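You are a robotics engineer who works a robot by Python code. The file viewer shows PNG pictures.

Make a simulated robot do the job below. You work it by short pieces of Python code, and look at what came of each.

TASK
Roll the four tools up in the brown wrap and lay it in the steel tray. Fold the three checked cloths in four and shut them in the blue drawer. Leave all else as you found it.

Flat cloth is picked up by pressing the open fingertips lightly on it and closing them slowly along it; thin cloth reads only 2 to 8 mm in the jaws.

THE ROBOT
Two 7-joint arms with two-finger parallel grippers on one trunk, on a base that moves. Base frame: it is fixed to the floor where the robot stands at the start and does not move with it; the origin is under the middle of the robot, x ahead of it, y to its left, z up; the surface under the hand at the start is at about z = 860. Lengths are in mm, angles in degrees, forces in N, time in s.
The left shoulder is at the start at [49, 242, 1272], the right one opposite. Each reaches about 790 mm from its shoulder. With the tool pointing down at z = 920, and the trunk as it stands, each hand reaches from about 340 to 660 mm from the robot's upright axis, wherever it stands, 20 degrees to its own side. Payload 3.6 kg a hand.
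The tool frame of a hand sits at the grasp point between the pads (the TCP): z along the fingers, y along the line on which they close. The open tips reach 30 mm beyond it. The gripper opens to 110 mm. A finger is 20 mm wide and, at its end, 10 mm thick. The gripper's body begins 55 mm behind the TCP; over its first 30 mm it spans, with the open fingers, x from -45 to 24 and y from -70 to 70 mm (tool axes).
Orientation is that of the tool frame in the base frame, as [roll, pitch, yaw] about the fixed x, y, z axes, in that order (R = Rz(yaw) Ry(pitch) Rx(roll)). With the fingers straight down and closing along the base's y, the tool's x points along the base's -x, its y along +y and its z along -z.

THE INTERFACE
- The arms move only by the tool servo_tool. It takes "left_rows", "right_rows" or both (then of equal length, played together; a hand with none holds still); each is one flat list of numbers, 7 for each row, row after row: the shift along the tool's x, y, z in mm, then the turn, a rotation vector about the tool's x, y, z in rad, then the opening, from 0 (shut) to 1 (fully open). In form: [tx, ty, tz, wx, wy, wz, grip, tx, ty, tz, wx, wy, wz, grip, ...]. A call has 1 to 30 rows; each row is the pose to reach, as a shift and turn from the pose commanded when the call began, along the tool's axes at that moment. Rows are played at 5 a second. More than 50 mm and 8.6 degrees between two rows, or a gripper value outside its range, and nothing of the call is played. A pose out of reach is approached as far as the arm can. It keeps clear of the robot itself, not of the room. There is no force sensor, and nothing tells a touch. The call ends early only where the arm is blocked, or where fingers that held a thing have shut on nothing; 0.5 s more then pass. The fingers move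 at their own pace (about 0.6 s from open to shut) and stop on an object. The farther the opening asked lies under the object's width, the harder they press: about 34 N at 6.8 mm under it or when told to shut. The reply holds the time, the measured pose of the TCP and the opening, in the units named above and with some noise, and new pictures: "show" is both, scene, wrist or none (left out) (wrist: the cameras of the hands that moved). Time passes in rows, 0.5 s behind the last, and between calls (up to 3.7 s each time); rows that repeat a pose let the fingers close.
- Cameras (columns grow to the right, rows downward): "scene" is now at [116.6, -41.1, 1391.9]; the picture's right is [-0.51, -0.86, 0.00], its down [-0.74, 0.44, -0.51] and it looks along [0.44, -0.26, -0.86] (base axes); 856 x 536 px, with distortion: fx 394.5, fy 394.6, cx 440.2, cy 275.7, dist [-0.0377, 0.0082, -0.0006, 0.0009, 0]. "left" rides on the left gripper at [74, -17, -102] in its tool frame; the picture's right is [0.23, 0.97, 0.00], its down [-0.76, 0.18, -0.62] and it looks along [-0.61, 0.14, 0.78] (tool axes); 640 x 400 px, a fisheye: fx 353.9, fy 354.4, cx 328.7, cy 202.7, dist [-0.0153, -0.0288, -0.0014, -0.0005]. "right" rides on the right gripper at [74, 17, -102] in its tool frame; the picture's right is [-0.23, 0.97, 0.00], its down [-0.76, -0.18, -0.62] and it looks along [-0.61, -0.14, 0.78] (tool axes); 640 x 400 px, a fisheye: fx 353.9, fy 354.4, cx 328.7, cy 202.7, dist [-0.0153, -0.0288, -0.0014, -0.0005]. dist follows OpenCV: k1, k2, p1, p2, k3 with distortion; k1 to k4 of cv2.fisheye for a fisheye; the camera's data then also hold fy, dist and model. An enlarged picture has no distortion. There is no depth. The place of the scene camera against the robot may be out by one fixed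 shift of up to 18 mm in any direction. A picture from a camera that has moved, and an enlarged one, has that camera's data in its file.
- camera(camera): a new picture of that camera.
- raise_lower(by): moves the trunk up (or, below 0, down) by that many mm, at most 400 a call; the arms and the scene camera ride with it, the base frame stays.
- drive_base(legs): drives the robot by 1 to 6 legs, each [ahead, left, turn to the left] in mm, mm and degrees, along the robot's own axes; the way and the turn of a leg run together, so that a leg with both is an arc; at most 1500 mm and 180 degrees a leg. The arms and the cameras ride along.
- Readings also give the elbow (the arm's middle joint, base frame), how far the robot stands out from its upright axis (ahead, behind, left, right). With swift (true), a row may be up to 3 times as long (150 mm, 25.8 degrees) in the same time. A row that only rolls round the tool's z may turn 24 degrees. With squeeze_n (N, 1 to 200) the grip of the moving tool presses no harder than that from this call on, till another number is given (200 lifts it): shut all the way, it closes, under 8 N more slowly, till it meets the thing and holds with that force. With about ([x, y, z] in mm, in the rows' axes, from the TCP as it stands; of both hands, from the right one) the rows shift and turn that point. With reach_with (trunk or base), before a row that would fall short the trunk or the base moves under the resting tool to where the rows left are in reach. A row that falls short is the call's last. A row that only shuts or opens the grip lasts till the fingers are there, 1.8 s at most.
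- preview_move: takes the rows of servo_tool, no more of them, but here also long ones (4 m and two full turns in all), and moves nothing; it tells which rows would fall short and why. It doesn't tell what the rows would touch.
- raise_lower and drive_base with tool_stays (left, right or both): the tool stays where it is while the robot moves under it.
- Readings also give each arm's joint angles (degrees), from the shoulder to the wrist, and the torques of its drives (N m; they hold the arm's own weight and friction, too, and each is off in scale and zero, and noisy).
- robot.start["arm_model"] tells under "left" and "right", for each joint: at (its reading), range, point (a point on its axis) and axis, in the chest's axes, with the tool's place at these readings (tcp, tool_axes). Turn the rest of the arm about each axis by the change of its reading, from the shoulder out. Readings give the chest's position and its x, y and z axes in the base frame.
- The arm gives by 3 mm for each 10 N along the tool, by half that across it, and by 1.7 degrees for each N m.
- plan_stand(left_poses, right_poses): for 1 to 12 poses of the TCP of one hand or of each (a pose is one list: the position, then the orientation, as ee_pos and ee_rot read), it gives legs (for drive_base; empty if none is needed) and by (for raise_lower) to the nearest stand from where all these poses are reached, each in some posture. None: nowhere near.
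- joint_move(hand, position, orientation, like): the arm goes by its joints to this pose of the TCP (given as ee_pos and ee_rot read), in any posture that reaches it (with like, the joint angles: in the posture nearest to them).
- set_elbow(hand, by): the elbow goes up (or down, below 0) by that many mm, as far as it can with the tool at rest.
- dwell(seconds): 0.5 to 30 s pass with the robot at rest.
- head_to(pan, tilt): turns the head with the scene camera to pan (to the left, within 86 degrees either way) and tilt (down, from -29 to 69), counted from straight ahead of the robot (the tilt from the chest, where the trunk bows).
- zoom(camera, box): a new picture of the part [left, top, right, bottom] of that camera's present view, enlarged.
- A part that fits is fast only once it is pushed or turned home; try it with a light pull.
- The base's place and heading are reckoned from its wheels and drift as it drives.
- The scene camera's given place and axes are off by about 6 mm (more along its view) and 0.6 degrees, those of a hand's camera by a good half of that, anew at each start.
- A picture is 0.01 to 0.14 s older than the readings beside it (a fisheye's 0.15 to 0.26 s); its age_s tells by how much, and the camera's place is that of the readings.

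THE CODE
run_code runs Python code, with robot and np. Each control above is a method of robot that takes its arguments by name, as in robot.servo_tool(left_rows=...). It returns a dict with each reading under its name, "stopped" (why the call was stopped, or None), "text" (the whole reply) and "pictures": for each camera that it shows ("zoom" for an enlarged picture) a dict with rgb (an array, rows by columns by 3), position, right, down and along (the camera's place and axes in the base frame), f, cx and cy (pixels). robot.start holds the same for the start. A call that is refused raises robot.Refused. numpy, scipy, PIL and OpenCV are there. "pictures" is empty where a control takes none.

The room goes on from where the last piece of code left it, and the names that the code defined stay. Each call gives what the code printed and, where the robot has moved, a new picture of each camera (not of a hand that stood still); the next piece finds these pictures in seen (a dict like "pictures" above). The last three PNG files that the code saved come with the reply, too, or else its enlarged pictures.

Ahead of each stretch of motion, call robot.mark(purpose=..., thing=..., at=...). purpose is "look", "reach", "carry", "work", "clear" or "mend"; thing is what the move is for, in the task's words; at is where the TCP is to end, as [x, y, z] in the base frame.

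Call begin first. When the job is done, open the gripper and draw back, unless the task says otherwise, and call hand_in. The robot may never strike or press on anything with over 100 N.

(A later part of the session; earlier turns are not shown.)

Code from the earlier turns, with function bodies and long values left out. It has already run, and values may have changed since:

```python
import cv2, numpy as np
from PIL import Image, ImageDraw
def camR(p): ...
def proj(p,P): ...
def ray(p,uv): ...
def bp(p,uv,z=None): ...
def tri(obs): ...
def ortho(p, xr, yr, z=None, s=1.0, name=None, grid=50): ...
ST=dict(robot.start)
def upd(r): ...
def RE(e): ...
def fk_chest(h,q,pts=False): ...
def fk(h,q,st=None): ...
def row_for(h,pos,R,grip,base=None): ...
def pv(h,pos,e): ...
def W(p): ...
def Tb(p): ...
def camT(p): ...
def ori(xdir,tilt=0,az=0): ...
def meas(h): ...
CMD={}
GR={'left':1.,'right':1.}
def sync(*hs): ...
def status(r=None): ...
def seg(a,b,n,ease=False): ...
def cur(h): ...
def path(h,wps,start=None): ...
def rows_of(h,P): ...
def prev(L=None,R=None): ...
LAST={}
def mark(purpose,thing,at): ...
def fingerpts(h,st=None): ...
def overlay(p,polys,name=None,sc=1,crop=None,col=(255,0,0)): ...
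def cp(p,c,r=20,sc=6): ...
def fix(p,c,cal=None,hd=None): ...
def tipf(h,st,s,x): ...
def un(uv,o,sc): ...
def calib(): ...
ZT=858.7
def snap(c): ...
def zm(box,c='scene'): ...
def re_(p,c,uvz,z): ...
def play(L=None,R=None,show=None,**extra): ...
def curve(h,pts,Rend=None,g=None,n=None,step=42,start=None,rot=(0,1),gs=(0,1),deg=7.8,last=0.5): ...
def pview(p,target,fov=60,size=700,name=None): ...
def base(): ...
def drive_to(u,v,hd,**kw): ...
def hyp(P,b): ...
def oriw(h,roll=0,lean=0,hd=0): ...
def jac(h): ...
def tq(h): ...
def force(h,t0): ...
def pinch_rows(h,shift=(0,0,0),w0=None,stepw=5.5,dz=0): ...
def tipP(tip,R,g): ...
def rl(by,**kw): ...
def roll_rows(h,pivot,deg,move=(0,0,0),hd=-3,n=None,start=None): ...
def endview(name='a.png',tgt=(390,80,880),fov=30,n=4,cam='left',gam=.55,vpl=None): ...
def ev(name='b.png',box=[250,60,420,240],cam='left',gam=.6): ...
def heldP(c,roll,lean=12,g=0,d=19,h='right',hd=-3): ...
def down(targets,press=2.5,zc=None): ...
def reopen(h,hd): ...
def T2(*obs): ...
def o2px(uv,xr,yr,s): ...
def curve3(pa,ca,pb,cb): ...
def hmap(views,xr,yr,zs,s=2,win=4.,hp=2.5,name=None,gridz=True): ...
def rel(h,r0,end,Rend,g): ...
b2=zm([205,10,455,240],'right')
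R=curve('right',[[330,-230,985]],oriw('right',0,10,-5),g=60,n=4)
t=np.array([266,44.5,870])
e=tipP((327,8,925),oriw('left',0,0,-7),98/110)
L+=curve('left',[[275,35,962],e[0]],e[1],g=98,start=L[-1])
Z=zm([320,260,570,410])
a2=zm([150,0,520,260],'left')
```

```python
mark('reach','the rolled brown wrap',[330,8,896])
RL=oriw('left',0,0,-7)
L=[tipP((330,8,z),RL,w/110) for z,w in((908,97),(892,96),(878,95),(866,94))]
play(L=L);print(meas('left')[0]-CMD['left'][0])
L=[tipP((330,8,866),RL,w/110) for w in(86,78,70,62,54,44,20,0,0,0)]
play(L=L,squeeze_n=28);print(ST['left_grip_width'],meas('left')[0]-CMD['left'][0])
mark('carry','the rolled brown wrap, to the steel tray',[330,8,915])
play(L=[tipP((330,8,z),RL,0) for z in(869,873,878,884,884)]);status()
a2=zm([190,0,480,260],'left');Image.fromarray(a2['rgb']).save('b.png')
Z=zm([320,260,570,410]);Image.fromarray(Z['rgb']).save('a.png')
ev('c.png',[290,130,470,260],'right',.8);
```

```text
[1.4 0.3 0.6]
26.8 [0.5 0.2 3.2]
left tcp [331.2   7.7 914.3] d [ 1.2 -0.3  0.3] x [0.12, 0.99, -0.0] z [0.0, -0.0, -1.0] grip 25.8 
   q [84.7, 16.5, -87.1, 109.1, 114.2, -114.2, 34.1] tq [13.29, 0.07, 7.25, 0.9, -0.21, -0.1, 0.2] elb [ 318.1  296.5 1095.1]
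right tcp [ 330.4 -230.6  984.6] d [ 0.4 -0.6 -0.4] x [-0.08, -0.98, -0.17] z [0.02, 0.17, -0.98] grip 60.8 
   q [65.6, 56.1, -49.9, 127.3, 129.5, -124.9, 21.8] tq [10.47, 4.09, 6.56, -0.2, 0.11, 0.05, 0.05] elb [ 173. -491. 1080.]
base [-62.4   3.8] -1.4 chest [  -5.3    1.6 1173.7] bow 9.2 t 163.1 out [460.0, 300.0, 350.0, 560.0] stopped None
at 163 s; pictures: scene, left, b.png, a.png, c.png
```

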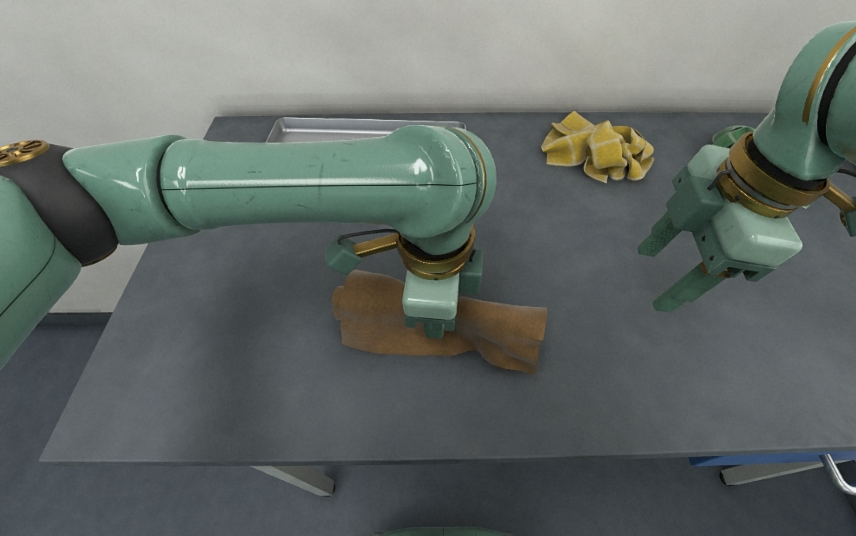

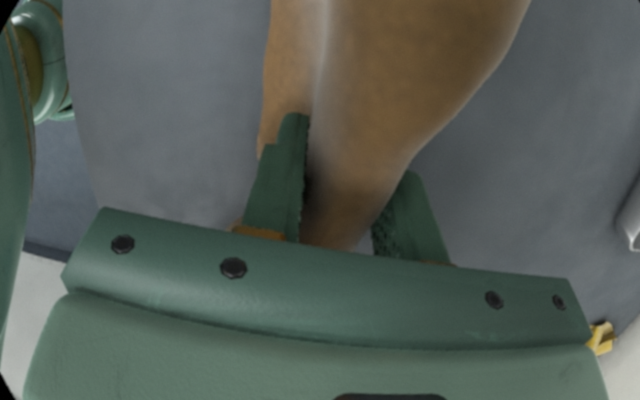

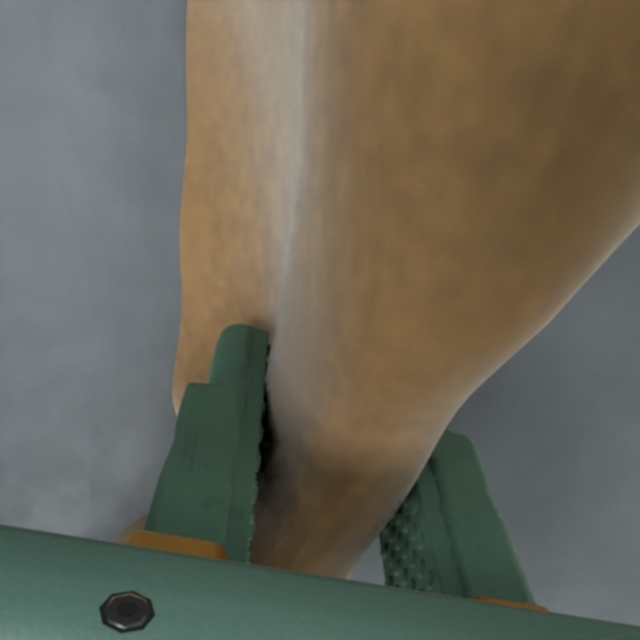

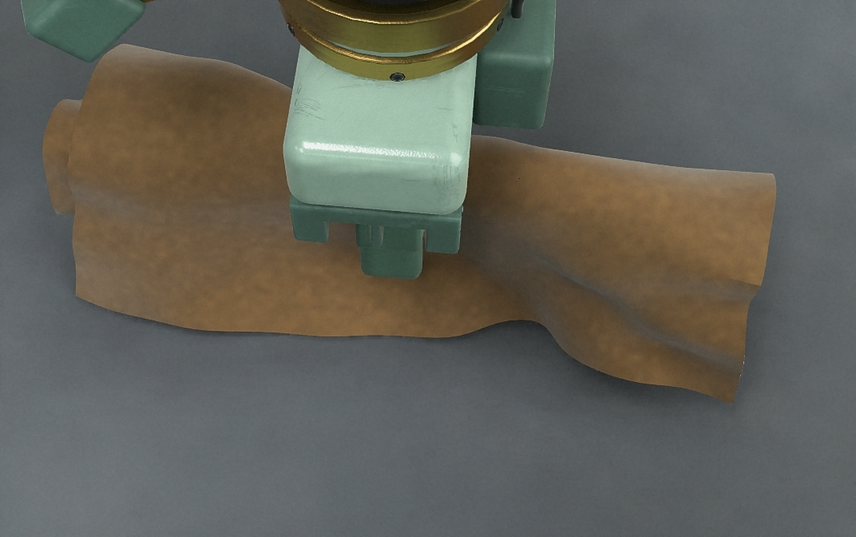

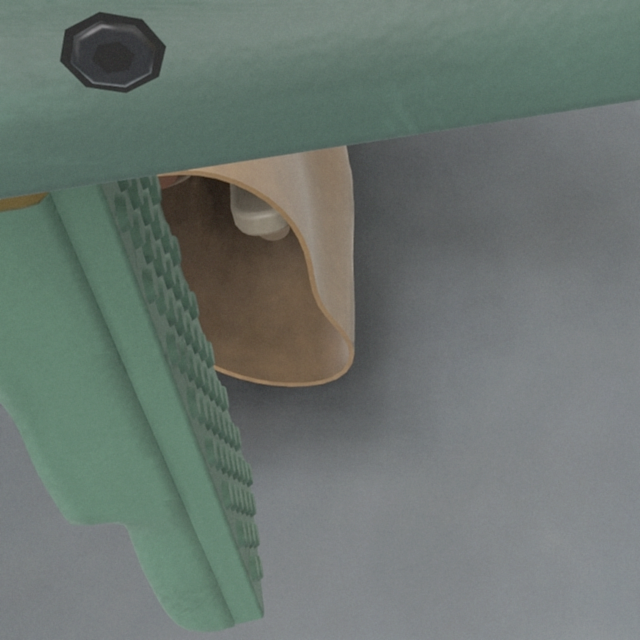

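```python
L=[tipP(t,oriw('left',r,0,hd),0) for t,r,hd in(((331,8,894),0,-7),((334,9,908),-2,-6.5),((340,12,923),-4,-6),((350,18,936),-6,-5.5),((364,26,944),-8,-5),((378,34,947),-10,-4.5))]
if prev(L=L): play(L=L)
status()
Z=zm([280,200,570,400]);Image.fromarray(Z['rgb']).save('a.png')
a2=zm([190,0,480,260],'left');Image.fromarray(a2['rgb']).save('b.png')
```

```text
preview(6 rows): every row is in reach
left tcp [373.6  34.9 977.1] d [0.8 0.5 0.6] x [0.08, 1.0, 0.0] z [0.17, -0.01, -0.99] grip 26.0 
   q [91.9, 21.6, -83.6, 112.6, 114.9, -117.7, 35.6] tq [12.52, 0.54, 7.15, 0.21, -0.62, -0.17, 0.26] elb [ 320.1  324.1 1137. ]
right tcp [ 330.4 -230.6  984.6] d [ 0.4 -0.6 -0.4] x [-0.08, -0.98, -0.17] z [0.02, 0.17, -0.98] grip 60.8 
   q [65.4, 56.0, -49.9, 127.2, 129.4, -124.9, 21.7] tq [10.33, 4.52, 6.42, 0.12, 0.1, 0.11, -0.01] elb [ 173. -491. 1080.]
base [-62.4   3.8] -1.4 chest [  -5.7    1.7 1174.4] bow 9.2 t 165.2 out [480.0, 300.0, 380.0, 560.0] stopped None
at 166 s; pictures: scene, left, a.png, b.png
```

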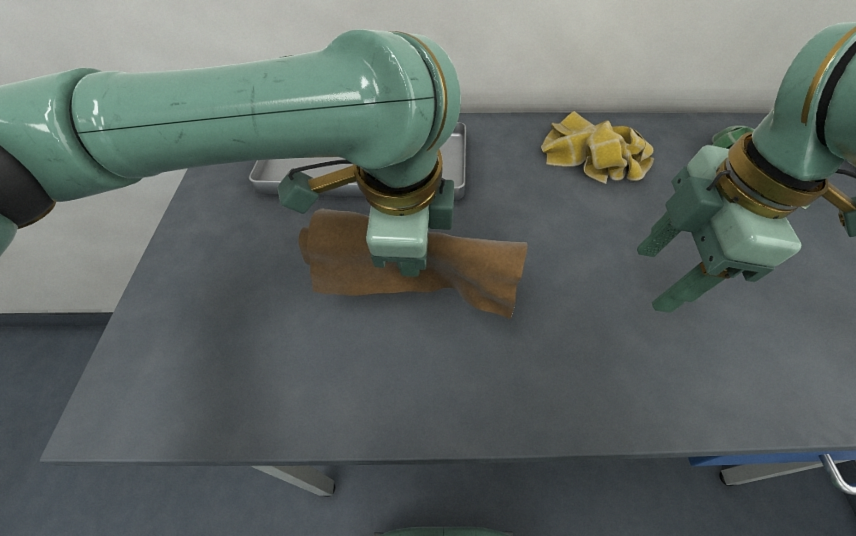

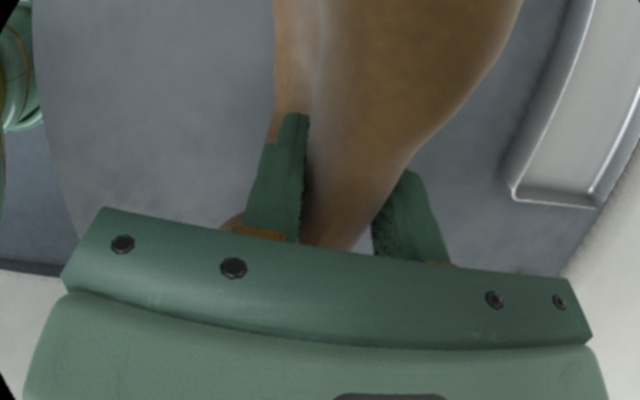

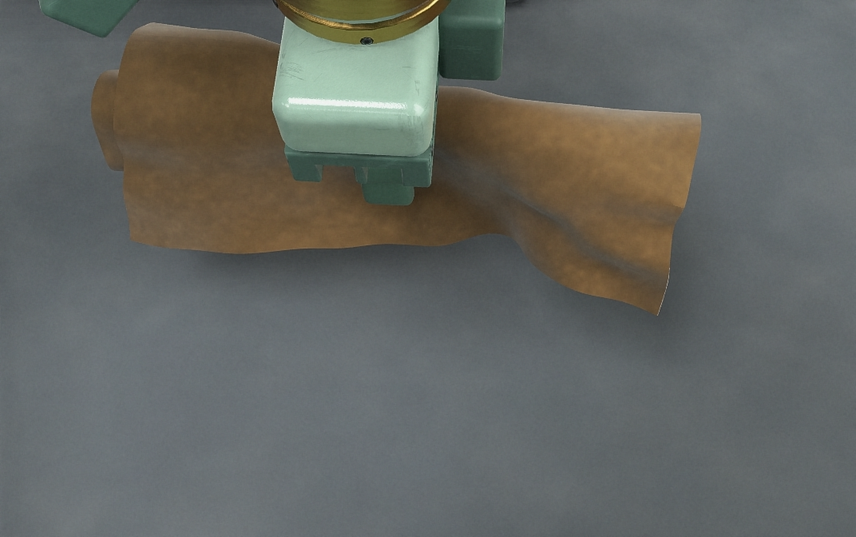

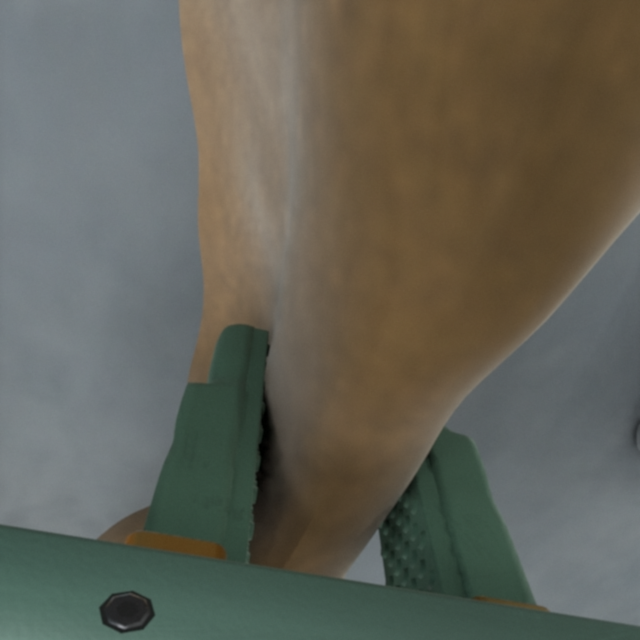

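```python
import inspect
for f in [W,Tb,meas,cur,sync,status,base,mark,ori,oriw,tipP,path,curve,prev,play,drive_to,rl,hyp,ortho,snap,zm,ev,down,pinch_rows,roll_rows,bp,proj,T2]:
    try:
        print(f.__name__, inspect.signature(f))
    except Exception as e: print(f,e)
status()
p=snap('scene')
from PIL import Image
Image.fromarray(p['rgb']).save('s.png')
```

```text
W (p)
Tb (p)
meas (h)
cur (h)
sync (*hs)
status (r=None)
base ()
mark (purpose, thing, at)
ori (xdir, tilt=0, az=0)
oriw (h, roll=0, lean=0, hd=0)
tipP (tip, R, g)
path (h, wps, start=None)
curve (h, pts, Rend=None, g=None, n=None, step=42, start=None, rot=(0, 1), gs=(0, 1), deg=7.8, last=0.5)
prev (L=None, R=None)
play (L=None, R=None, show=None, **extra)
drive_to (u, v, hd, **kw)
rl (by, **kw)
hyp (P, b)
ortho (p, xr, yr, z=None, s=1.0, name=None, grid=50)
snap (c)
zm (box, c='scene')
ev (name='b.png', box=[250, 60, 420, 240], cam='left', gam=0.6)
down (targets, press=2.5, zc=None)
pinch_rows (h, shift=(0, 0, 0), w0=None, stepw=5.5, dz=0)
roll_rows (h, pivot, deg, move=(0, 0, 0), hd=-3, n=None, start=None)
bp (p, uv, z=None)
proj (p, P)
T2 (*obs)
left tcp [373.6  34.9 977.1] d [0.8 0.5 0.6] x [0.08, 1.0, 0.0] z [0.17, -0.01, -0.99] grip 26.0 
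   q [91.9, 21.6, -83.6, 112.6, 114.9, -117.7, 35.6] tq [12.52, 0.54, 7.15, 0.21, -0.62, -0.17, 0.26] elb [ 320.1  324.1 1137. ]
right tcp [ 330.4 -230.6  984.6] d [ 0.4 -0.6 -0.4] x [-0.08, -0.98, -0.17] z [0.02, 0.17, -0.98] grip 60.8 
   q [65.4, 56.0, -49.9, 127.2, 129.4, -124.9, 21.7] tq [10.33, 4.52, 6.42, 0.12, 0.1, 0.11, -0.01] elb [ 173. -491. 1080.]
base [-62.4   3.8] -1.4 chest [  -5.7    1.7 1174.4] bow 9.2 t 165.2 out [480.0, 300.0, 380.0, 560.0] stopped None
at 166 s; pictures: s.png
```

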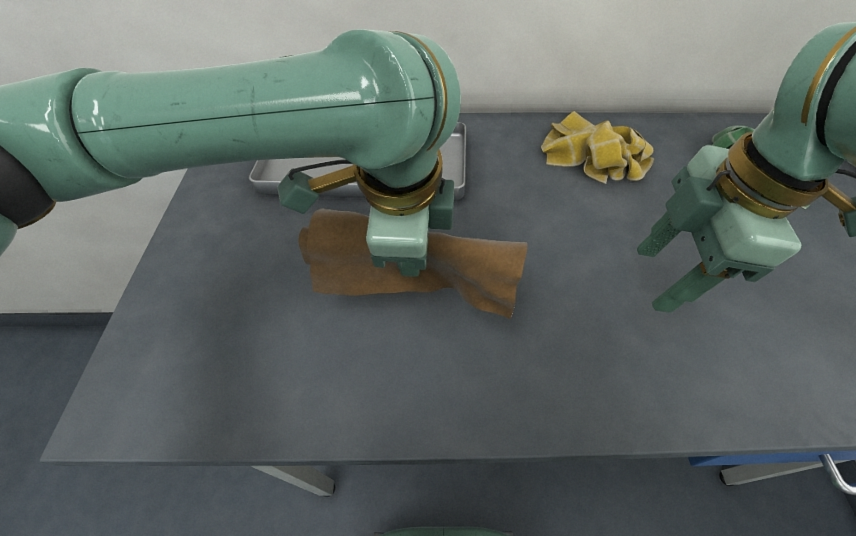

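```python
import inspect
z=zm([270,170,570,350])
Image.fromarray(z['rgb']).save('a.png')
p=snap('left'); Image.fromarray(p['rgb']).save('b.png')
print(CMD['left'],GR)
```

```text
(array([372.8,  34.4, 976.5]), Rotation.from_matrix(array([[ 0.1,  1. ,  0.2],
                            [ 1. , -0.1, -0. ],
                            [ 0. ,  0.2, -1. ]]))) {'left': 0, 'right': np.float64(0.5454545454545454)}
at 166 s; pictures: a.png, b.png
```

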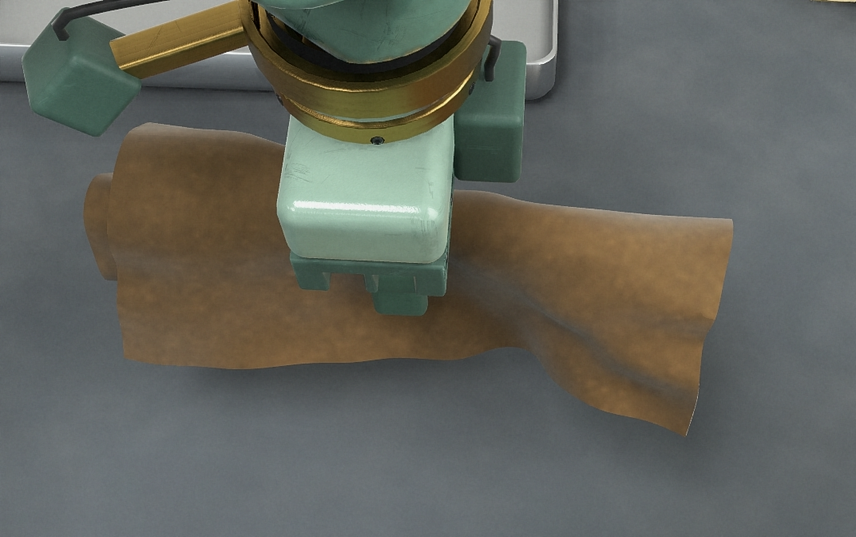

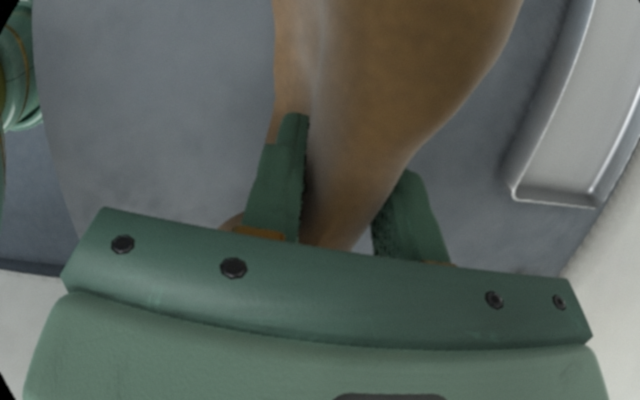

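```python
p=snap('right'); Image.fromarray(p['rgb']).save('b.png')
print(proj(p,np.array([[378,-90,940.],[378,34,947]])))
for bs in [(20,0,0),(30,-20,0),(40,-20,0),(30,-40,10)]:
    P=[tipP((690,122,925),oriw('left',-15,0,-1),0),tipP((690,122,890),oriw('left',-20,0,-1),0),tipP((665,122,875),oriw('left',-35,0,-1),0),tipP((640,122,872),oriw('left',-50,0,-1),0)]
    print(bs);prev(hyp(P,bs))
```

```text
[[322.8 279. ]
 [360.3 336.9]]
(20, 0, 0)
preview(4 rows): every row is in reach
(30, -20, 0)
preview(4 rows): every row is in reach
(40, -20, 0)
preview(4 rows): every row is in reach
(30, -40, 10)
preview(4 rows): every row is in reach
at 166 s; pictures: scene, b.png
```

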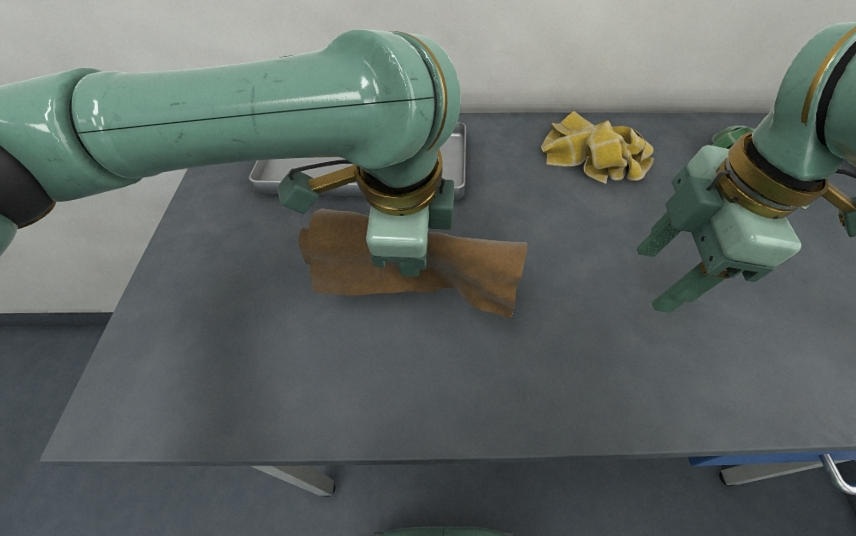

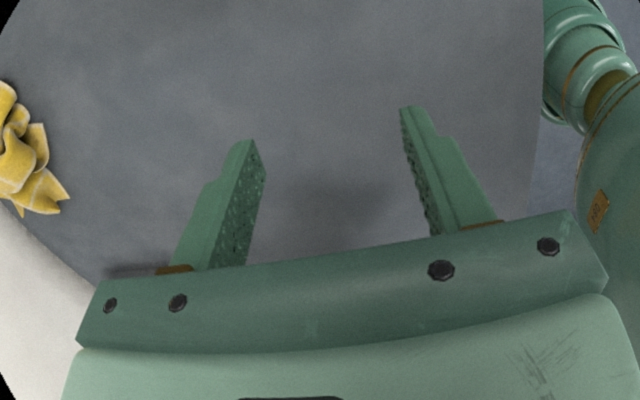

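```python
mark('carry','rolled wrap to the steel tray',(660,122,975))
drive_to(22,0,0)
R1=oriw('left',-12,0,-1)
tp=tipP((682,120,955),R1,0)
L=curve('left',[(540,85,1000),(630,115,1000),tp[0]],R1,step=34)
if prev(L): play(L)
status()
z=zm([220,100,560,320]);Image.fromarray(z['rgb']).save('a.png')
```

```text
preview(8 rows): every row is in reach
left tcp [674.7 120.5 985. ] d [-1.1  0.4  0.7] x [0.02, 1.0, 0.0] z [0.2, -0.0, -0.98] grip 26.0 
   q [89.3, 13.6, -69.3, 58.9, 100.6, -111.4, -14.2] tq [17.92, 1.87, 5.69, 2.05, -0.58, 0.03, 0.21] elb [ 403.3  290.5 1129.1]
right tcp [ 421.1 -223.4  984.6] d [-0.4  0.1  0.5] x [-0.06, -0.98, -0.17] z [0.01, 0.17, -0.99] grip 60.8 
   q [65.5, 56.0, -49.9, 127.3, 129.4, -124.9, 21.7] tq [9.99, 4.12, 6.71, -0.51, 0.09, 0.16, 0.02] elb [ 269.7 -487.5 1080. ]
base [20.6  0.7] 0.5 chest [  78.8   -0.3 1174.1] bow 9.2 t 171.9 out [700.0, 320.0, 360.0, 560.0] stopped None
at 172 s; pictures: scene, right, left, a.png
```

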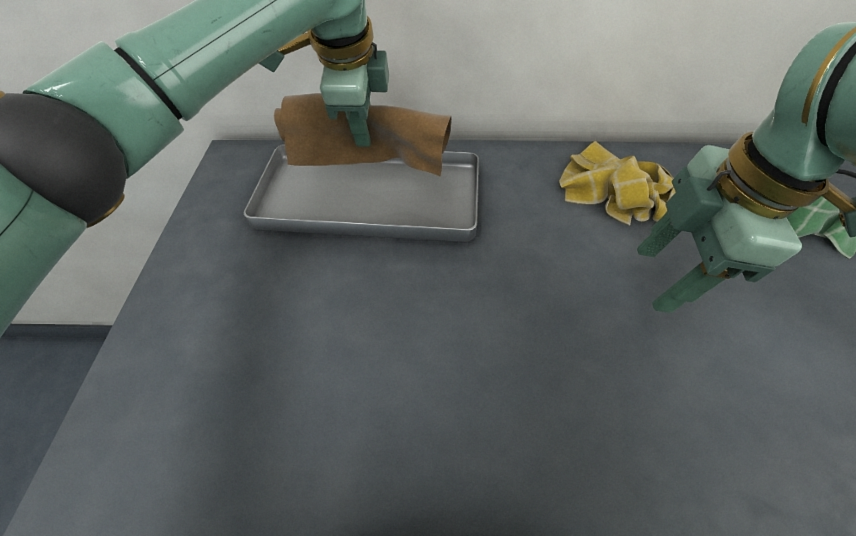

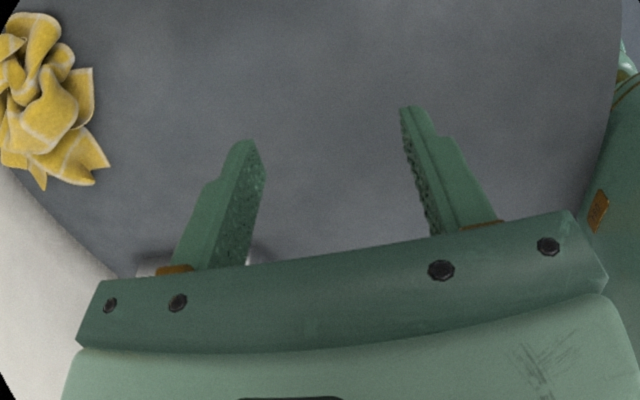

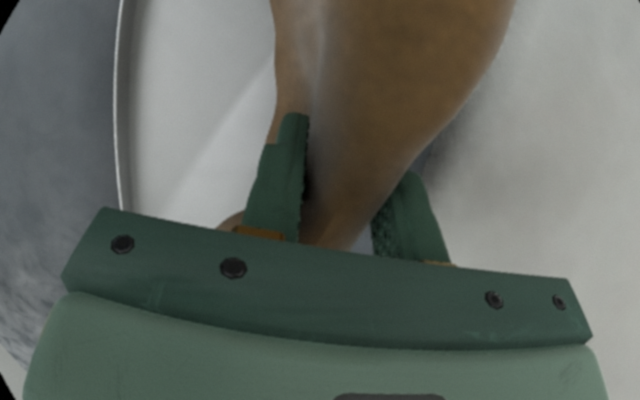

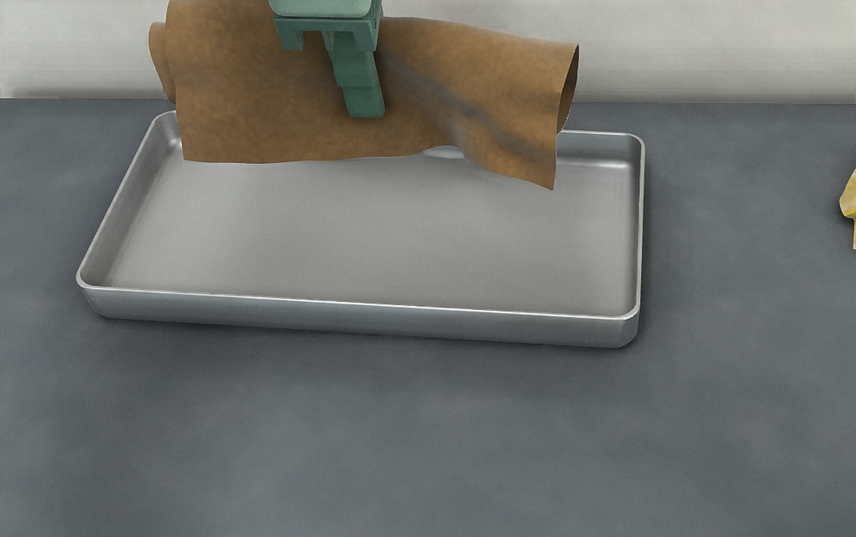

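```python
z=zm([220,80,500,255]);Image.fromarray(z['rgb']).save('a.png')
p=snap('scene')
for uv in [(245,213),(477,229),(479,153),(276,145)]:
    print(uv,[bp(p,uv,zz).round(0) for zz in (883,889)])
for uv in [(255,229),(471,241)]: print('foot',bp(p,uv,ZT).round(0))
def bpu(p,uv,u):
    a=bp(p,uv,900);b=bp(p,uv,950);t=(u-a[0])/(b[0]-a[0]);return a+(b-a)*t
for nm,uv in [('skirtL',(288,164)),('skirtmid',(350,164)),('skirt r',(399,158)),('skirtR',(441,175)),('topR',(451,116)),('topL',(284,97)),('inL',(275,110)),('tip',(363,146))]:
    print(nm,[bpu(p,uv,u).round(0) for u in (640,660,680)])
```

```text
(245, 213) [array([591., 297., 883.]), array([585., 293., 889.])]
(477, 229) [array([559., -44., 883.]), array([553., -43., 889.])]
(479, 153) [array([727., -57., 883.]), array([719., -56., 889.])]
(276, 145) [array([750., 289., 883.]), array([742., 285., 889.])]
foot [581. 289. 859.]
foot [557. -37. 859.]
skirtL [array([640., 228., 932.]), array([660., 238., 916.]), array([680., 248., 900.])]
skirtmid [array([640., 139., 932.]), array([660., 144., 915.]), array([680., 150., 899.])]
skirt r [array([640.,  67., 942.]), array([660.,  69., 926.]), array([680.,  72., 910.])]
skirtR [array([640.,   7., 911.]), array([660.,   7., 894.]), array([680.,   7., 876.])]
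topR [array([ 640.,   -5., 1009.]), array([660.,  -6., 996.]), array([680.,  -7., 983.])]
topL [array([ 640.,  202., 1036.]), array([ 660.,  210., 1024.]), array([ 680.,  218., 1012.])]
inL [array([ 640.,  219., 1018.]), array([ 660.,  228., 1006.]), array([680., 237., 993.])]
tip [array([640., 115., 963.]), array([660., 119., 948.]), array([680., 124., 933.])]
at 172 s; pictures: a.png
```

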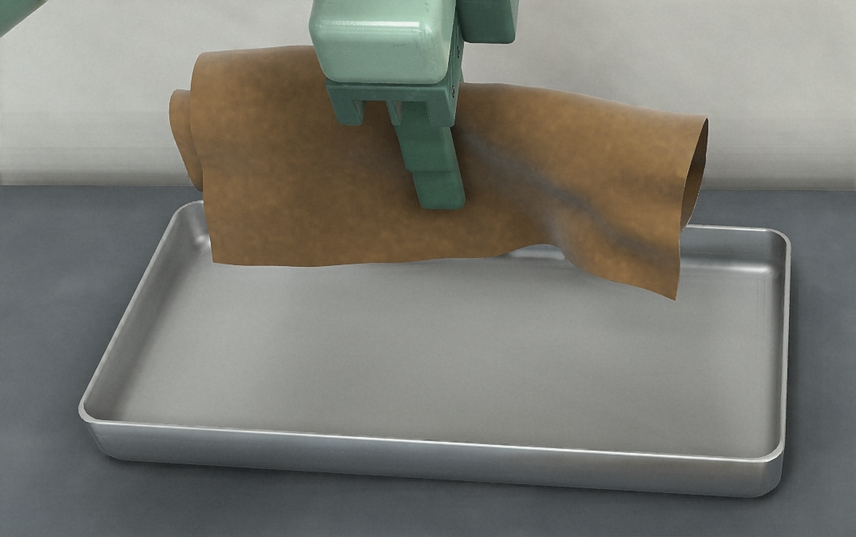

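```python
mark('carry','rolled wrap into the steel tray',(627,120,904))
pts=[(696,935,-14),(699,916,-17),(692,903,-20),(682,894,-23),(670,887,-26),(657,882,-28),(647,879.5,-30),(642,879,-30)]
L=[tipP((u,121,z),oriw('left',r,0,-1),0) for u,z,r in pts]
if prev(L): play(L)
status()
z=zm([220,100,500,275]);Image.fromarray(z['rgb']).save('a.png')
```

```text
preview(8 rows): every row is in reach
left tcp [626.3 121.4 906.1] d [-0.7  0.1  1.1] x [0.01, 1.0, 0.0] z [0.5, -0.01, -0.87] grip 24.8 
   q [75.2, 27.1, -74.6, 91.5, 71.2, -94.8, -0.2] tq [15.12, 1.46, 6.83, 1.97, -0.62, -0.3, 0.17] elb [ 365.1  360.  1060.1]
right tcp [ 420.9 -223.4  984.6] d [-0.6  0.1  0.5] x [-0.06, -0.98, -0.17] z [0.01, 0.17, -0.98] grip 60.8 
   q [65.4, 56.1, -49.9, 127.2, 129.4, -124.9, 21.7] tq [11.09, 3.88, 6.26, -0.07, 0.09, 0.08, 0.1] elb [ 269.7 -487.5 1080. ]
base [20.6  0.7] 0.5 chest [  78.6   -0.2 1174.2] bow 9.2 t 174.2 out [640.0, 320.0, 430.0, 560.0] stopped None
at 174 s; pictures: scene, left, a.png
```

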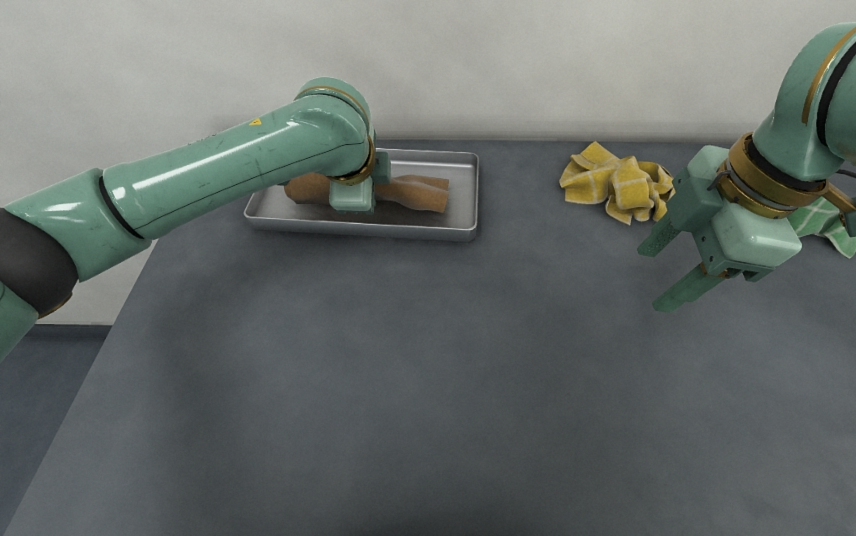

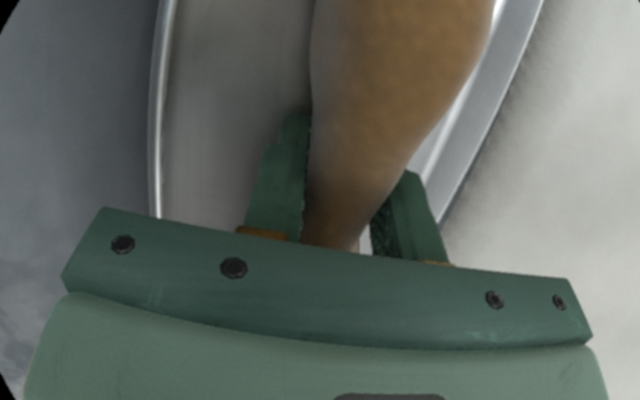

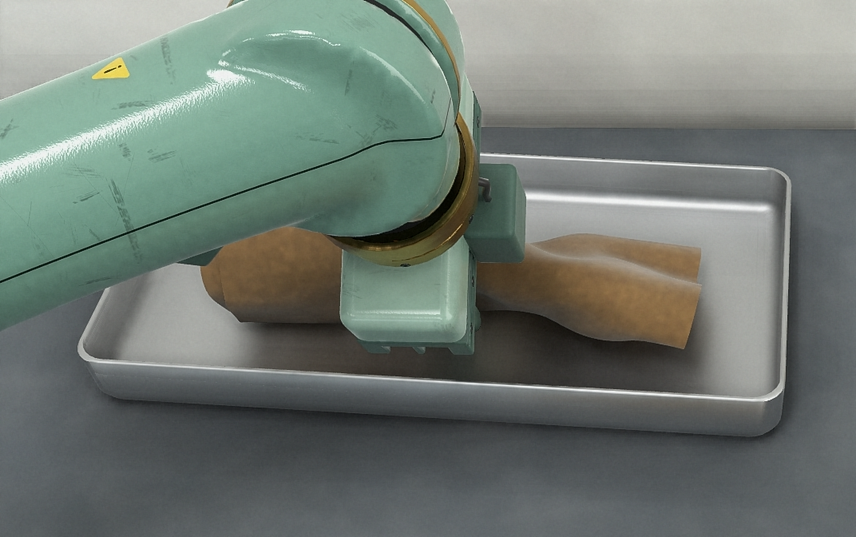

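```python
mark('clear','rolled wrap in the tray',(430,150,1010))
p0,R0,g0=cur('left')
y=R0.apply([0,1,0]);zt=R0.apply([0,0,1])
L=[(p0+y*3,R0,33/110),(p0+y*8,R0,44/110),(p0+y*9-zt*8,R0,46/110),(p0+y*9-zt*28,R0,46/110)]
L+=curve('left',[p0+y*9-zt*70,(500,140,1005),(430,150,1010)],oriw('left',0,8,0),g=50,start=L[-1],rot=(.25,1))
if prev(L): play(L,squeeze_n=200)
status()
z=zm([220,100,500,275]);Image.fromarray(z['rgb']).save('a.png')
z=zm([540,120,700,235]);Image.fromarray(z['rgb']).save('b.png')
```

```text
preview(10 rows): every row is in reach
left tcp [ 429.2  150.2 1011. ] d [-0.8  0.2  1. ] x [0.0, 0.99, -0.14] z [0.01, -0.14, -0.99] grip 48.8 
   q [91.0, 45.4, -74.9, 123.0, 129.2, -113.8, 24.3] tq [11.53, 1.36, 6.25, -0.56, -0.22, -0.06, 0.11] elb [ 333.4  445.3 1145.2]
right tcp [ 420.7 -223.4  984.6] d [-0.7  0.1  0.5] x [-0.06, -0.98, -0.17] z [0.01, 0.17, -0.98] grip 60.8 
   q [65.4, 56.1, -49.9, 127.2, 129.4, -124.9, 21.7] tq [11.22, 3.94, 6.47, 0.26, 0.12, 0.02, 0.07] elb [ 269.7 -487.5 1080. ]
base [20.6  0.7] 0.5 chest [  78.5   -0.3 1174.2] bow 9.2 t 176.9 out [460.0, 320.0, 510.0, 560.0] stopped None
at 177 s; pictures: scene, left, a.png, b.png
```

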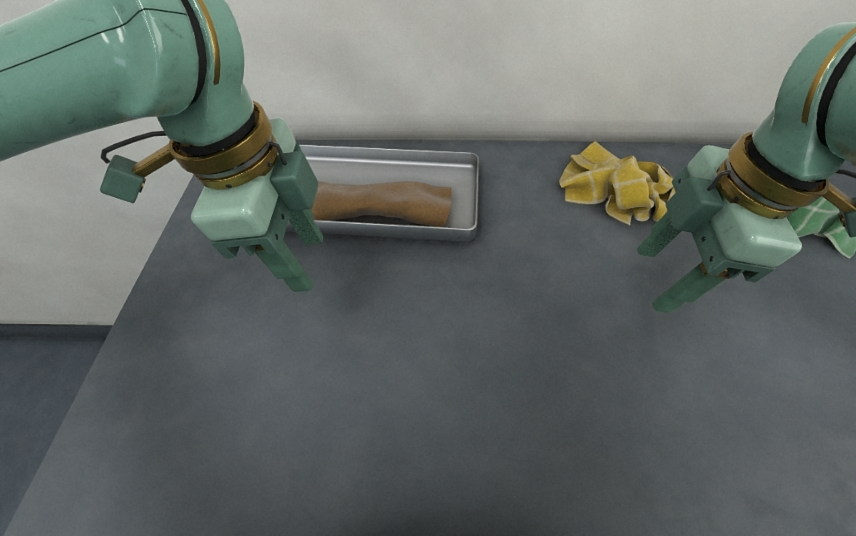

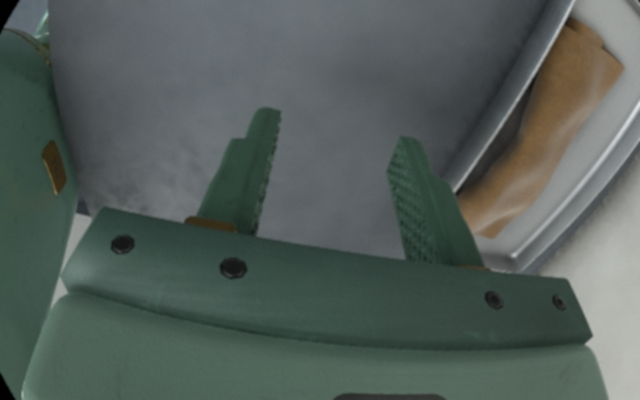

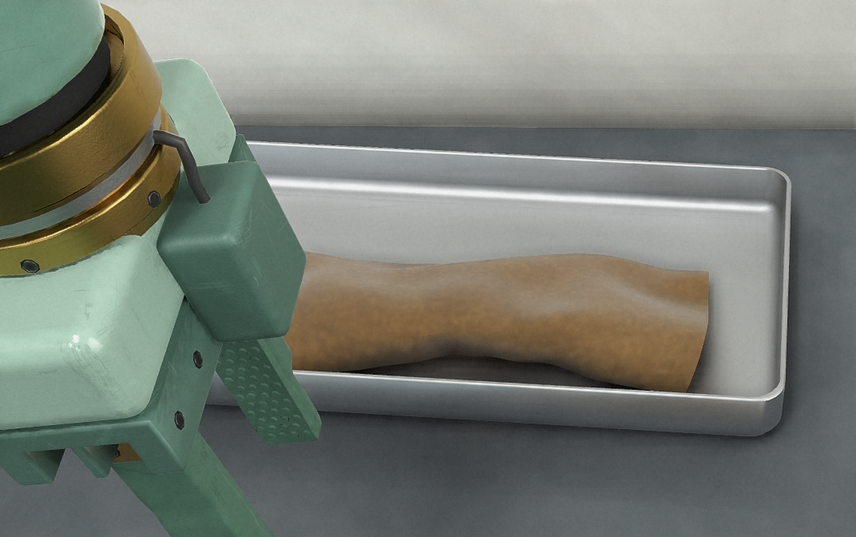

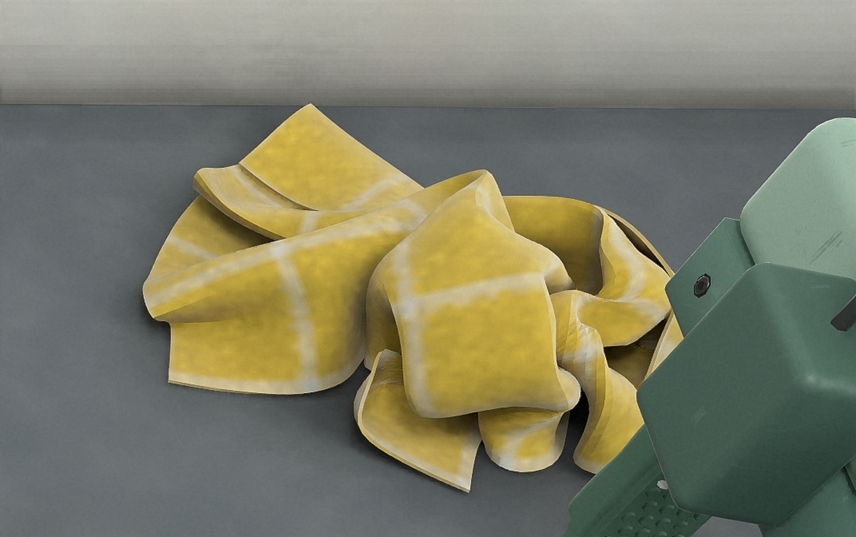

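```python
z=zm([440,0,640,260],'left');Image.fromarray(z['rgb']).save('a.png')
z=zm([0,0,160,210],'right');Image.fromarray(z['rgb']).save('b.png');ZR=z
ZS=zm([540,120,700,235]);
```

```text
at 177 s; pictures: a.png, b.png
```

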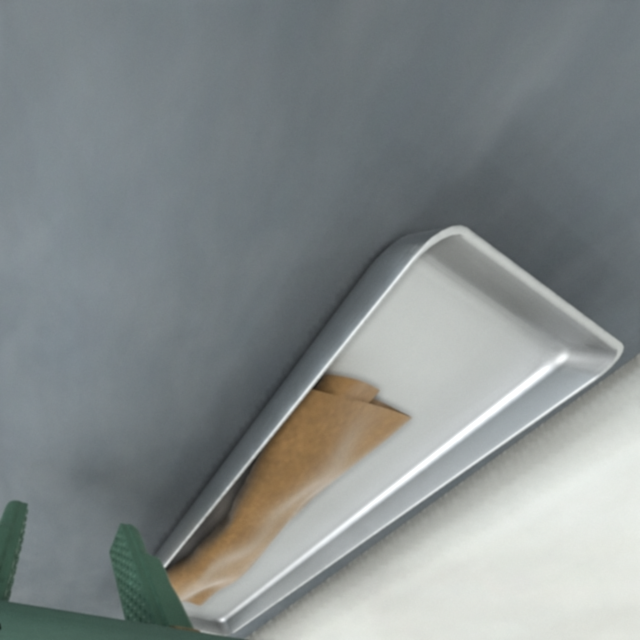

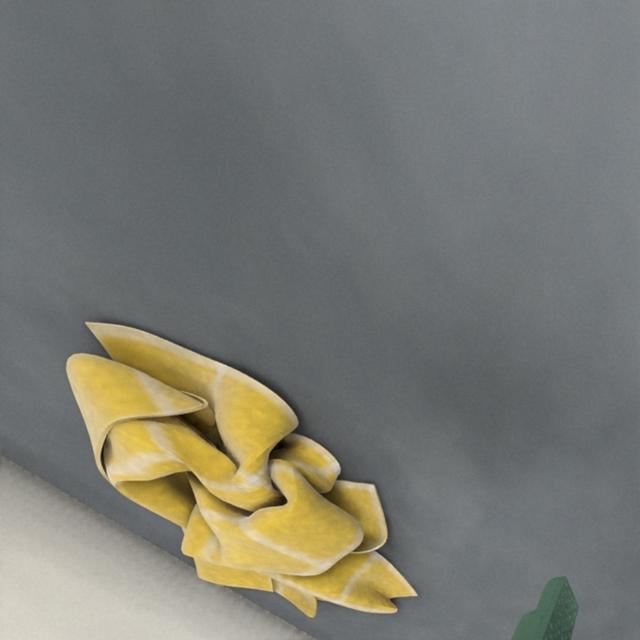

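```python
print('A',T2((ZS,(169,381)),(ZR,(416,595))))
print('C',T2((ZS,(469,490)),(ZR,(374,485))))
print('D',bp(ZR,(86,322),ZT+2),bp(ZR,(86,322),ZT+12))
print('B',bp(ZS,(310,103),ZT+2),bp(ZS,(310,103),ZT+12))
print('A',bp(ZS,(169,381),ZT+2),'C',bp(ZS,(469,490),ZT+2))
z=zm([555,160,625,215]);Image.fromarray(z['rgb']).save('a.png');ZA=z
z=zm([595,175,665,230]);Image.fromarray(z['rgb']).save('b.png');ZB=z
z=zm([0,70,80,195],'right');Image.fromarray(z['rgb']).save('c.png');ZR2=z
```

```text
A ([632.8, -189.3, 862.4], np.float64(1.9))
C ([579.3, -276.9, 865.8], np.float64(2.1))
D [ 641.5 -373.3  860.7] [ 630.  -370.4  870.7]
B [ 791.6 -275.3  860.7] [ 778.  -268.8  870.7]
A [ 637.3 -190.8  860.7] C [ 586.7 -281.   860.7]
at 177 s; pictures: a.png, b.png, c.png
```

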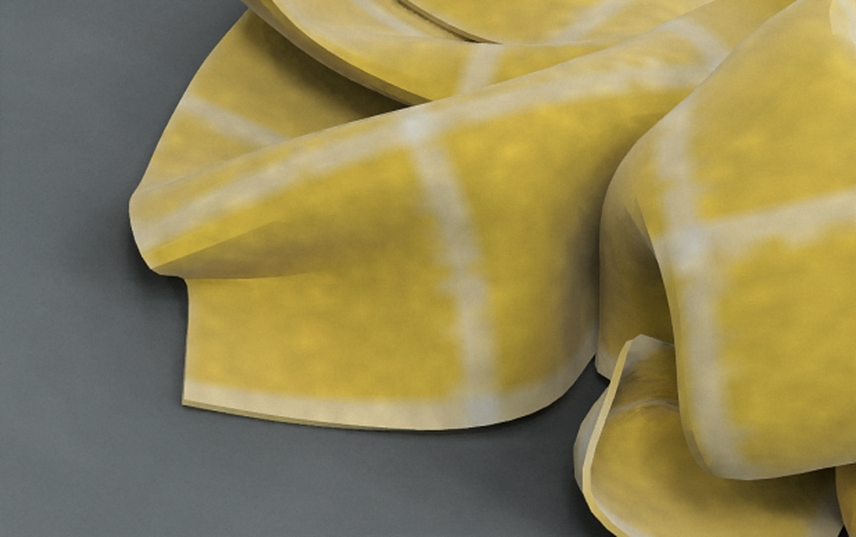

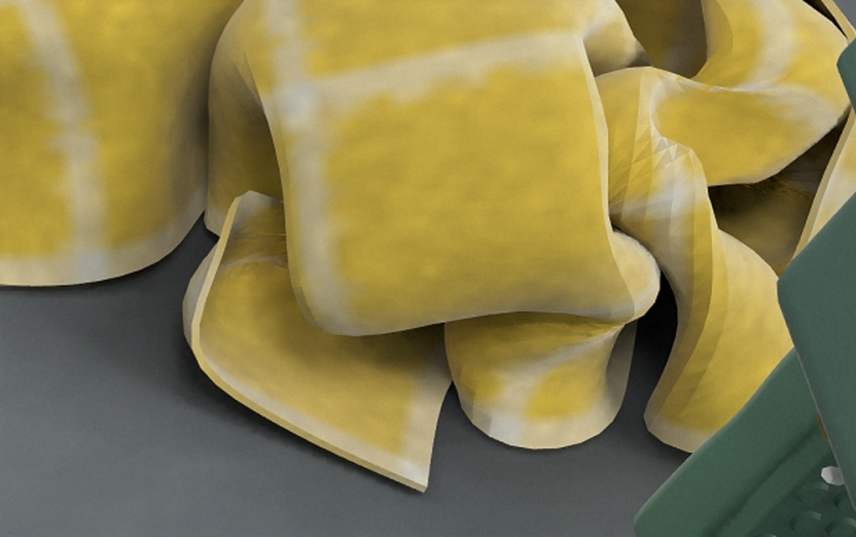

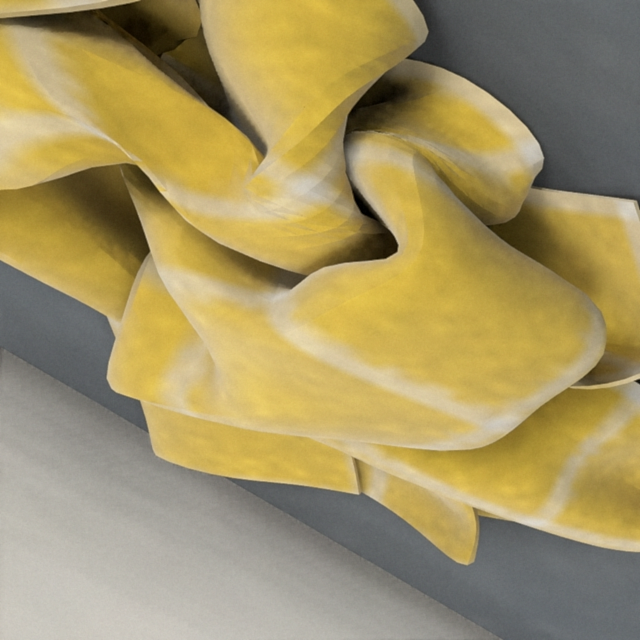

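```python
for uv in [(183,405),(330,423),(483,426),(560,395),(186,280)]: print('A',uv,bp(ZA,uv,ZT+3).round(0))
for uv,zz in [((425,491),865),((320,445),868),((215,380),872),((448,385),862)]: print('C',uv,bp(ZB,uv,zz).round(0))
print([l for l in LAST['r']['text'].split('\n') if l.startswith('trunk travel') or 'joints allow' in l])
print({k:(v['range']) for k,v in enumerate(robot.start['arm_model']['left']['joints'])} if 'joints' in robot.start['arm_model']['left'] else robot.start['arm_model']['left'].keys())
for bs in [(10,-250,0),(0,-250,0),(20,-240,0)]:
    print(bs)
    PL=[tipP((648,-204,862),ori(135),.4),tipP((630,-150,900),ori(135),0)]
    PR=[tipP((598,-272,860),ori(-165),.4),tipP((598,-272,900),ori(-165),0)]
    prev(hyp(PL,bs),None);prev(None,hyp(PR,bs))
```

```text
A (183, 405) [ 636. -190.  862.]
A (330, 423) [ 631. -213.  862.]
A (483, 426) [ 631. -238.  862.]
A (560, 395) [ 638. -253.  862.]
A (186, 280) [ 665. -196.  862.]
C (425, 491) [ 582. -278.  865.]
C (320, 445) [ 589. -262.  868.]
C (215, 380) [ 599. -247.  872.]
C (448, 385) [ 608. -290.  862.]
["left joints allow a turn about the tool's z of: [230.0, -190.0]", 'trunk travel left (down, up): [-288.0, 475.0]']
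dict_keys(['at', 'range', 'point', 'axis', 'slides', 'tcp', 'tool_axes'])
(10, -250, 0)
preview(2 rows): every row is in reach
preview(2 rows): every row is in reach
(0, -250, 0)
preview(2 rows): left hand would fall short: row 1 (row 1: the arm is stretched; short by 4.0 mm and 0.0 degrees; another posture of the arm reaches the last pose)
preview(2 rows): every row is in reach
(20, -240, 0)
preview(2 rows): every row is in reach
preview(2 rows): every row is in reach
at 177 s; pictures: scene
```

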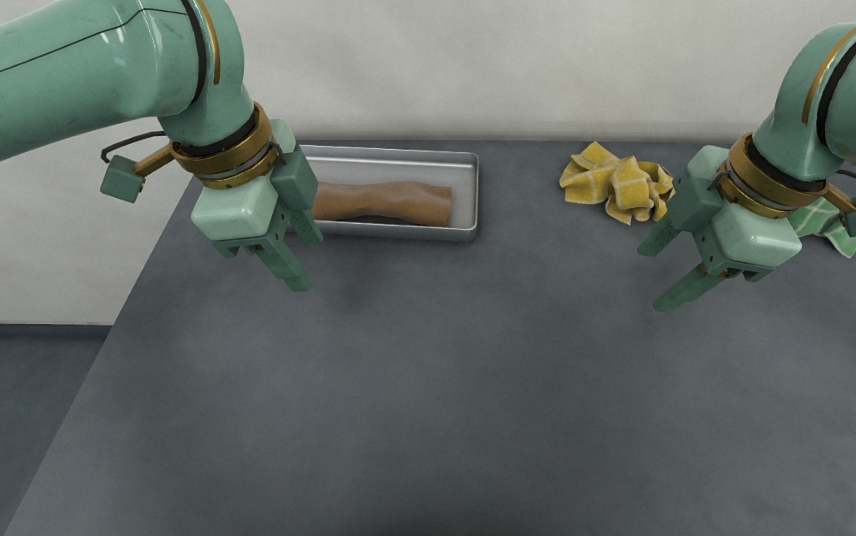

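```python
mark('reach','yellow checked cloth',(645,-202,892))
drive_to(20,-255,0)
status()
p=snap('scene')
uv=proj(p,np.array([[660,-280,870.]]))[0];print(uv)
ZS2=zm([int(uv[0]-85),int(uv[1]-55),int(uv[0]+85),int(uv[1]+52)]);Image.fromarray(ZS2['rgb']).save('a.png')
```

```text
left tcp [ 430.1 -105.9 1010.7] d [0. 0. 0.] x [0.01, 0.99, -0.14] z [0.0, -0.14, -0.99] grip 48.8 
   q [91.1, 45.4, -75.0, 122.9, 129.4, -113.8, 24.2] tq [10.53, 2.05, 6.53, -0.1, -0.36, 0.05, 0.13] elb [ 338.1  189.3 1144.9]
right tcp [ 417.  -479.5  984.8] d [0. 0. 0.] x [-0.07, -0.98, -0.17] z [0.01, 0.17, -0.99] grip 60.8 
   q [65.4, 56.1, -49.8, 127.2, 129.4, -124.9, 21.7] tq [11.27, 3.63, 6.41, 0.04, 0.07, -0.02, 0.11] elb [ 263.8 -742.1 1080. ]
base [  16.6 -250. ] -0.2 chest [  77.4 -251.8 1174.2] bow 9.2 t 179.0 out [460.0, 320.0, 510.0, 560.0] stopped None
[458.4 186.1]
at 179 s; pictures: scene, right, left, a.png
```

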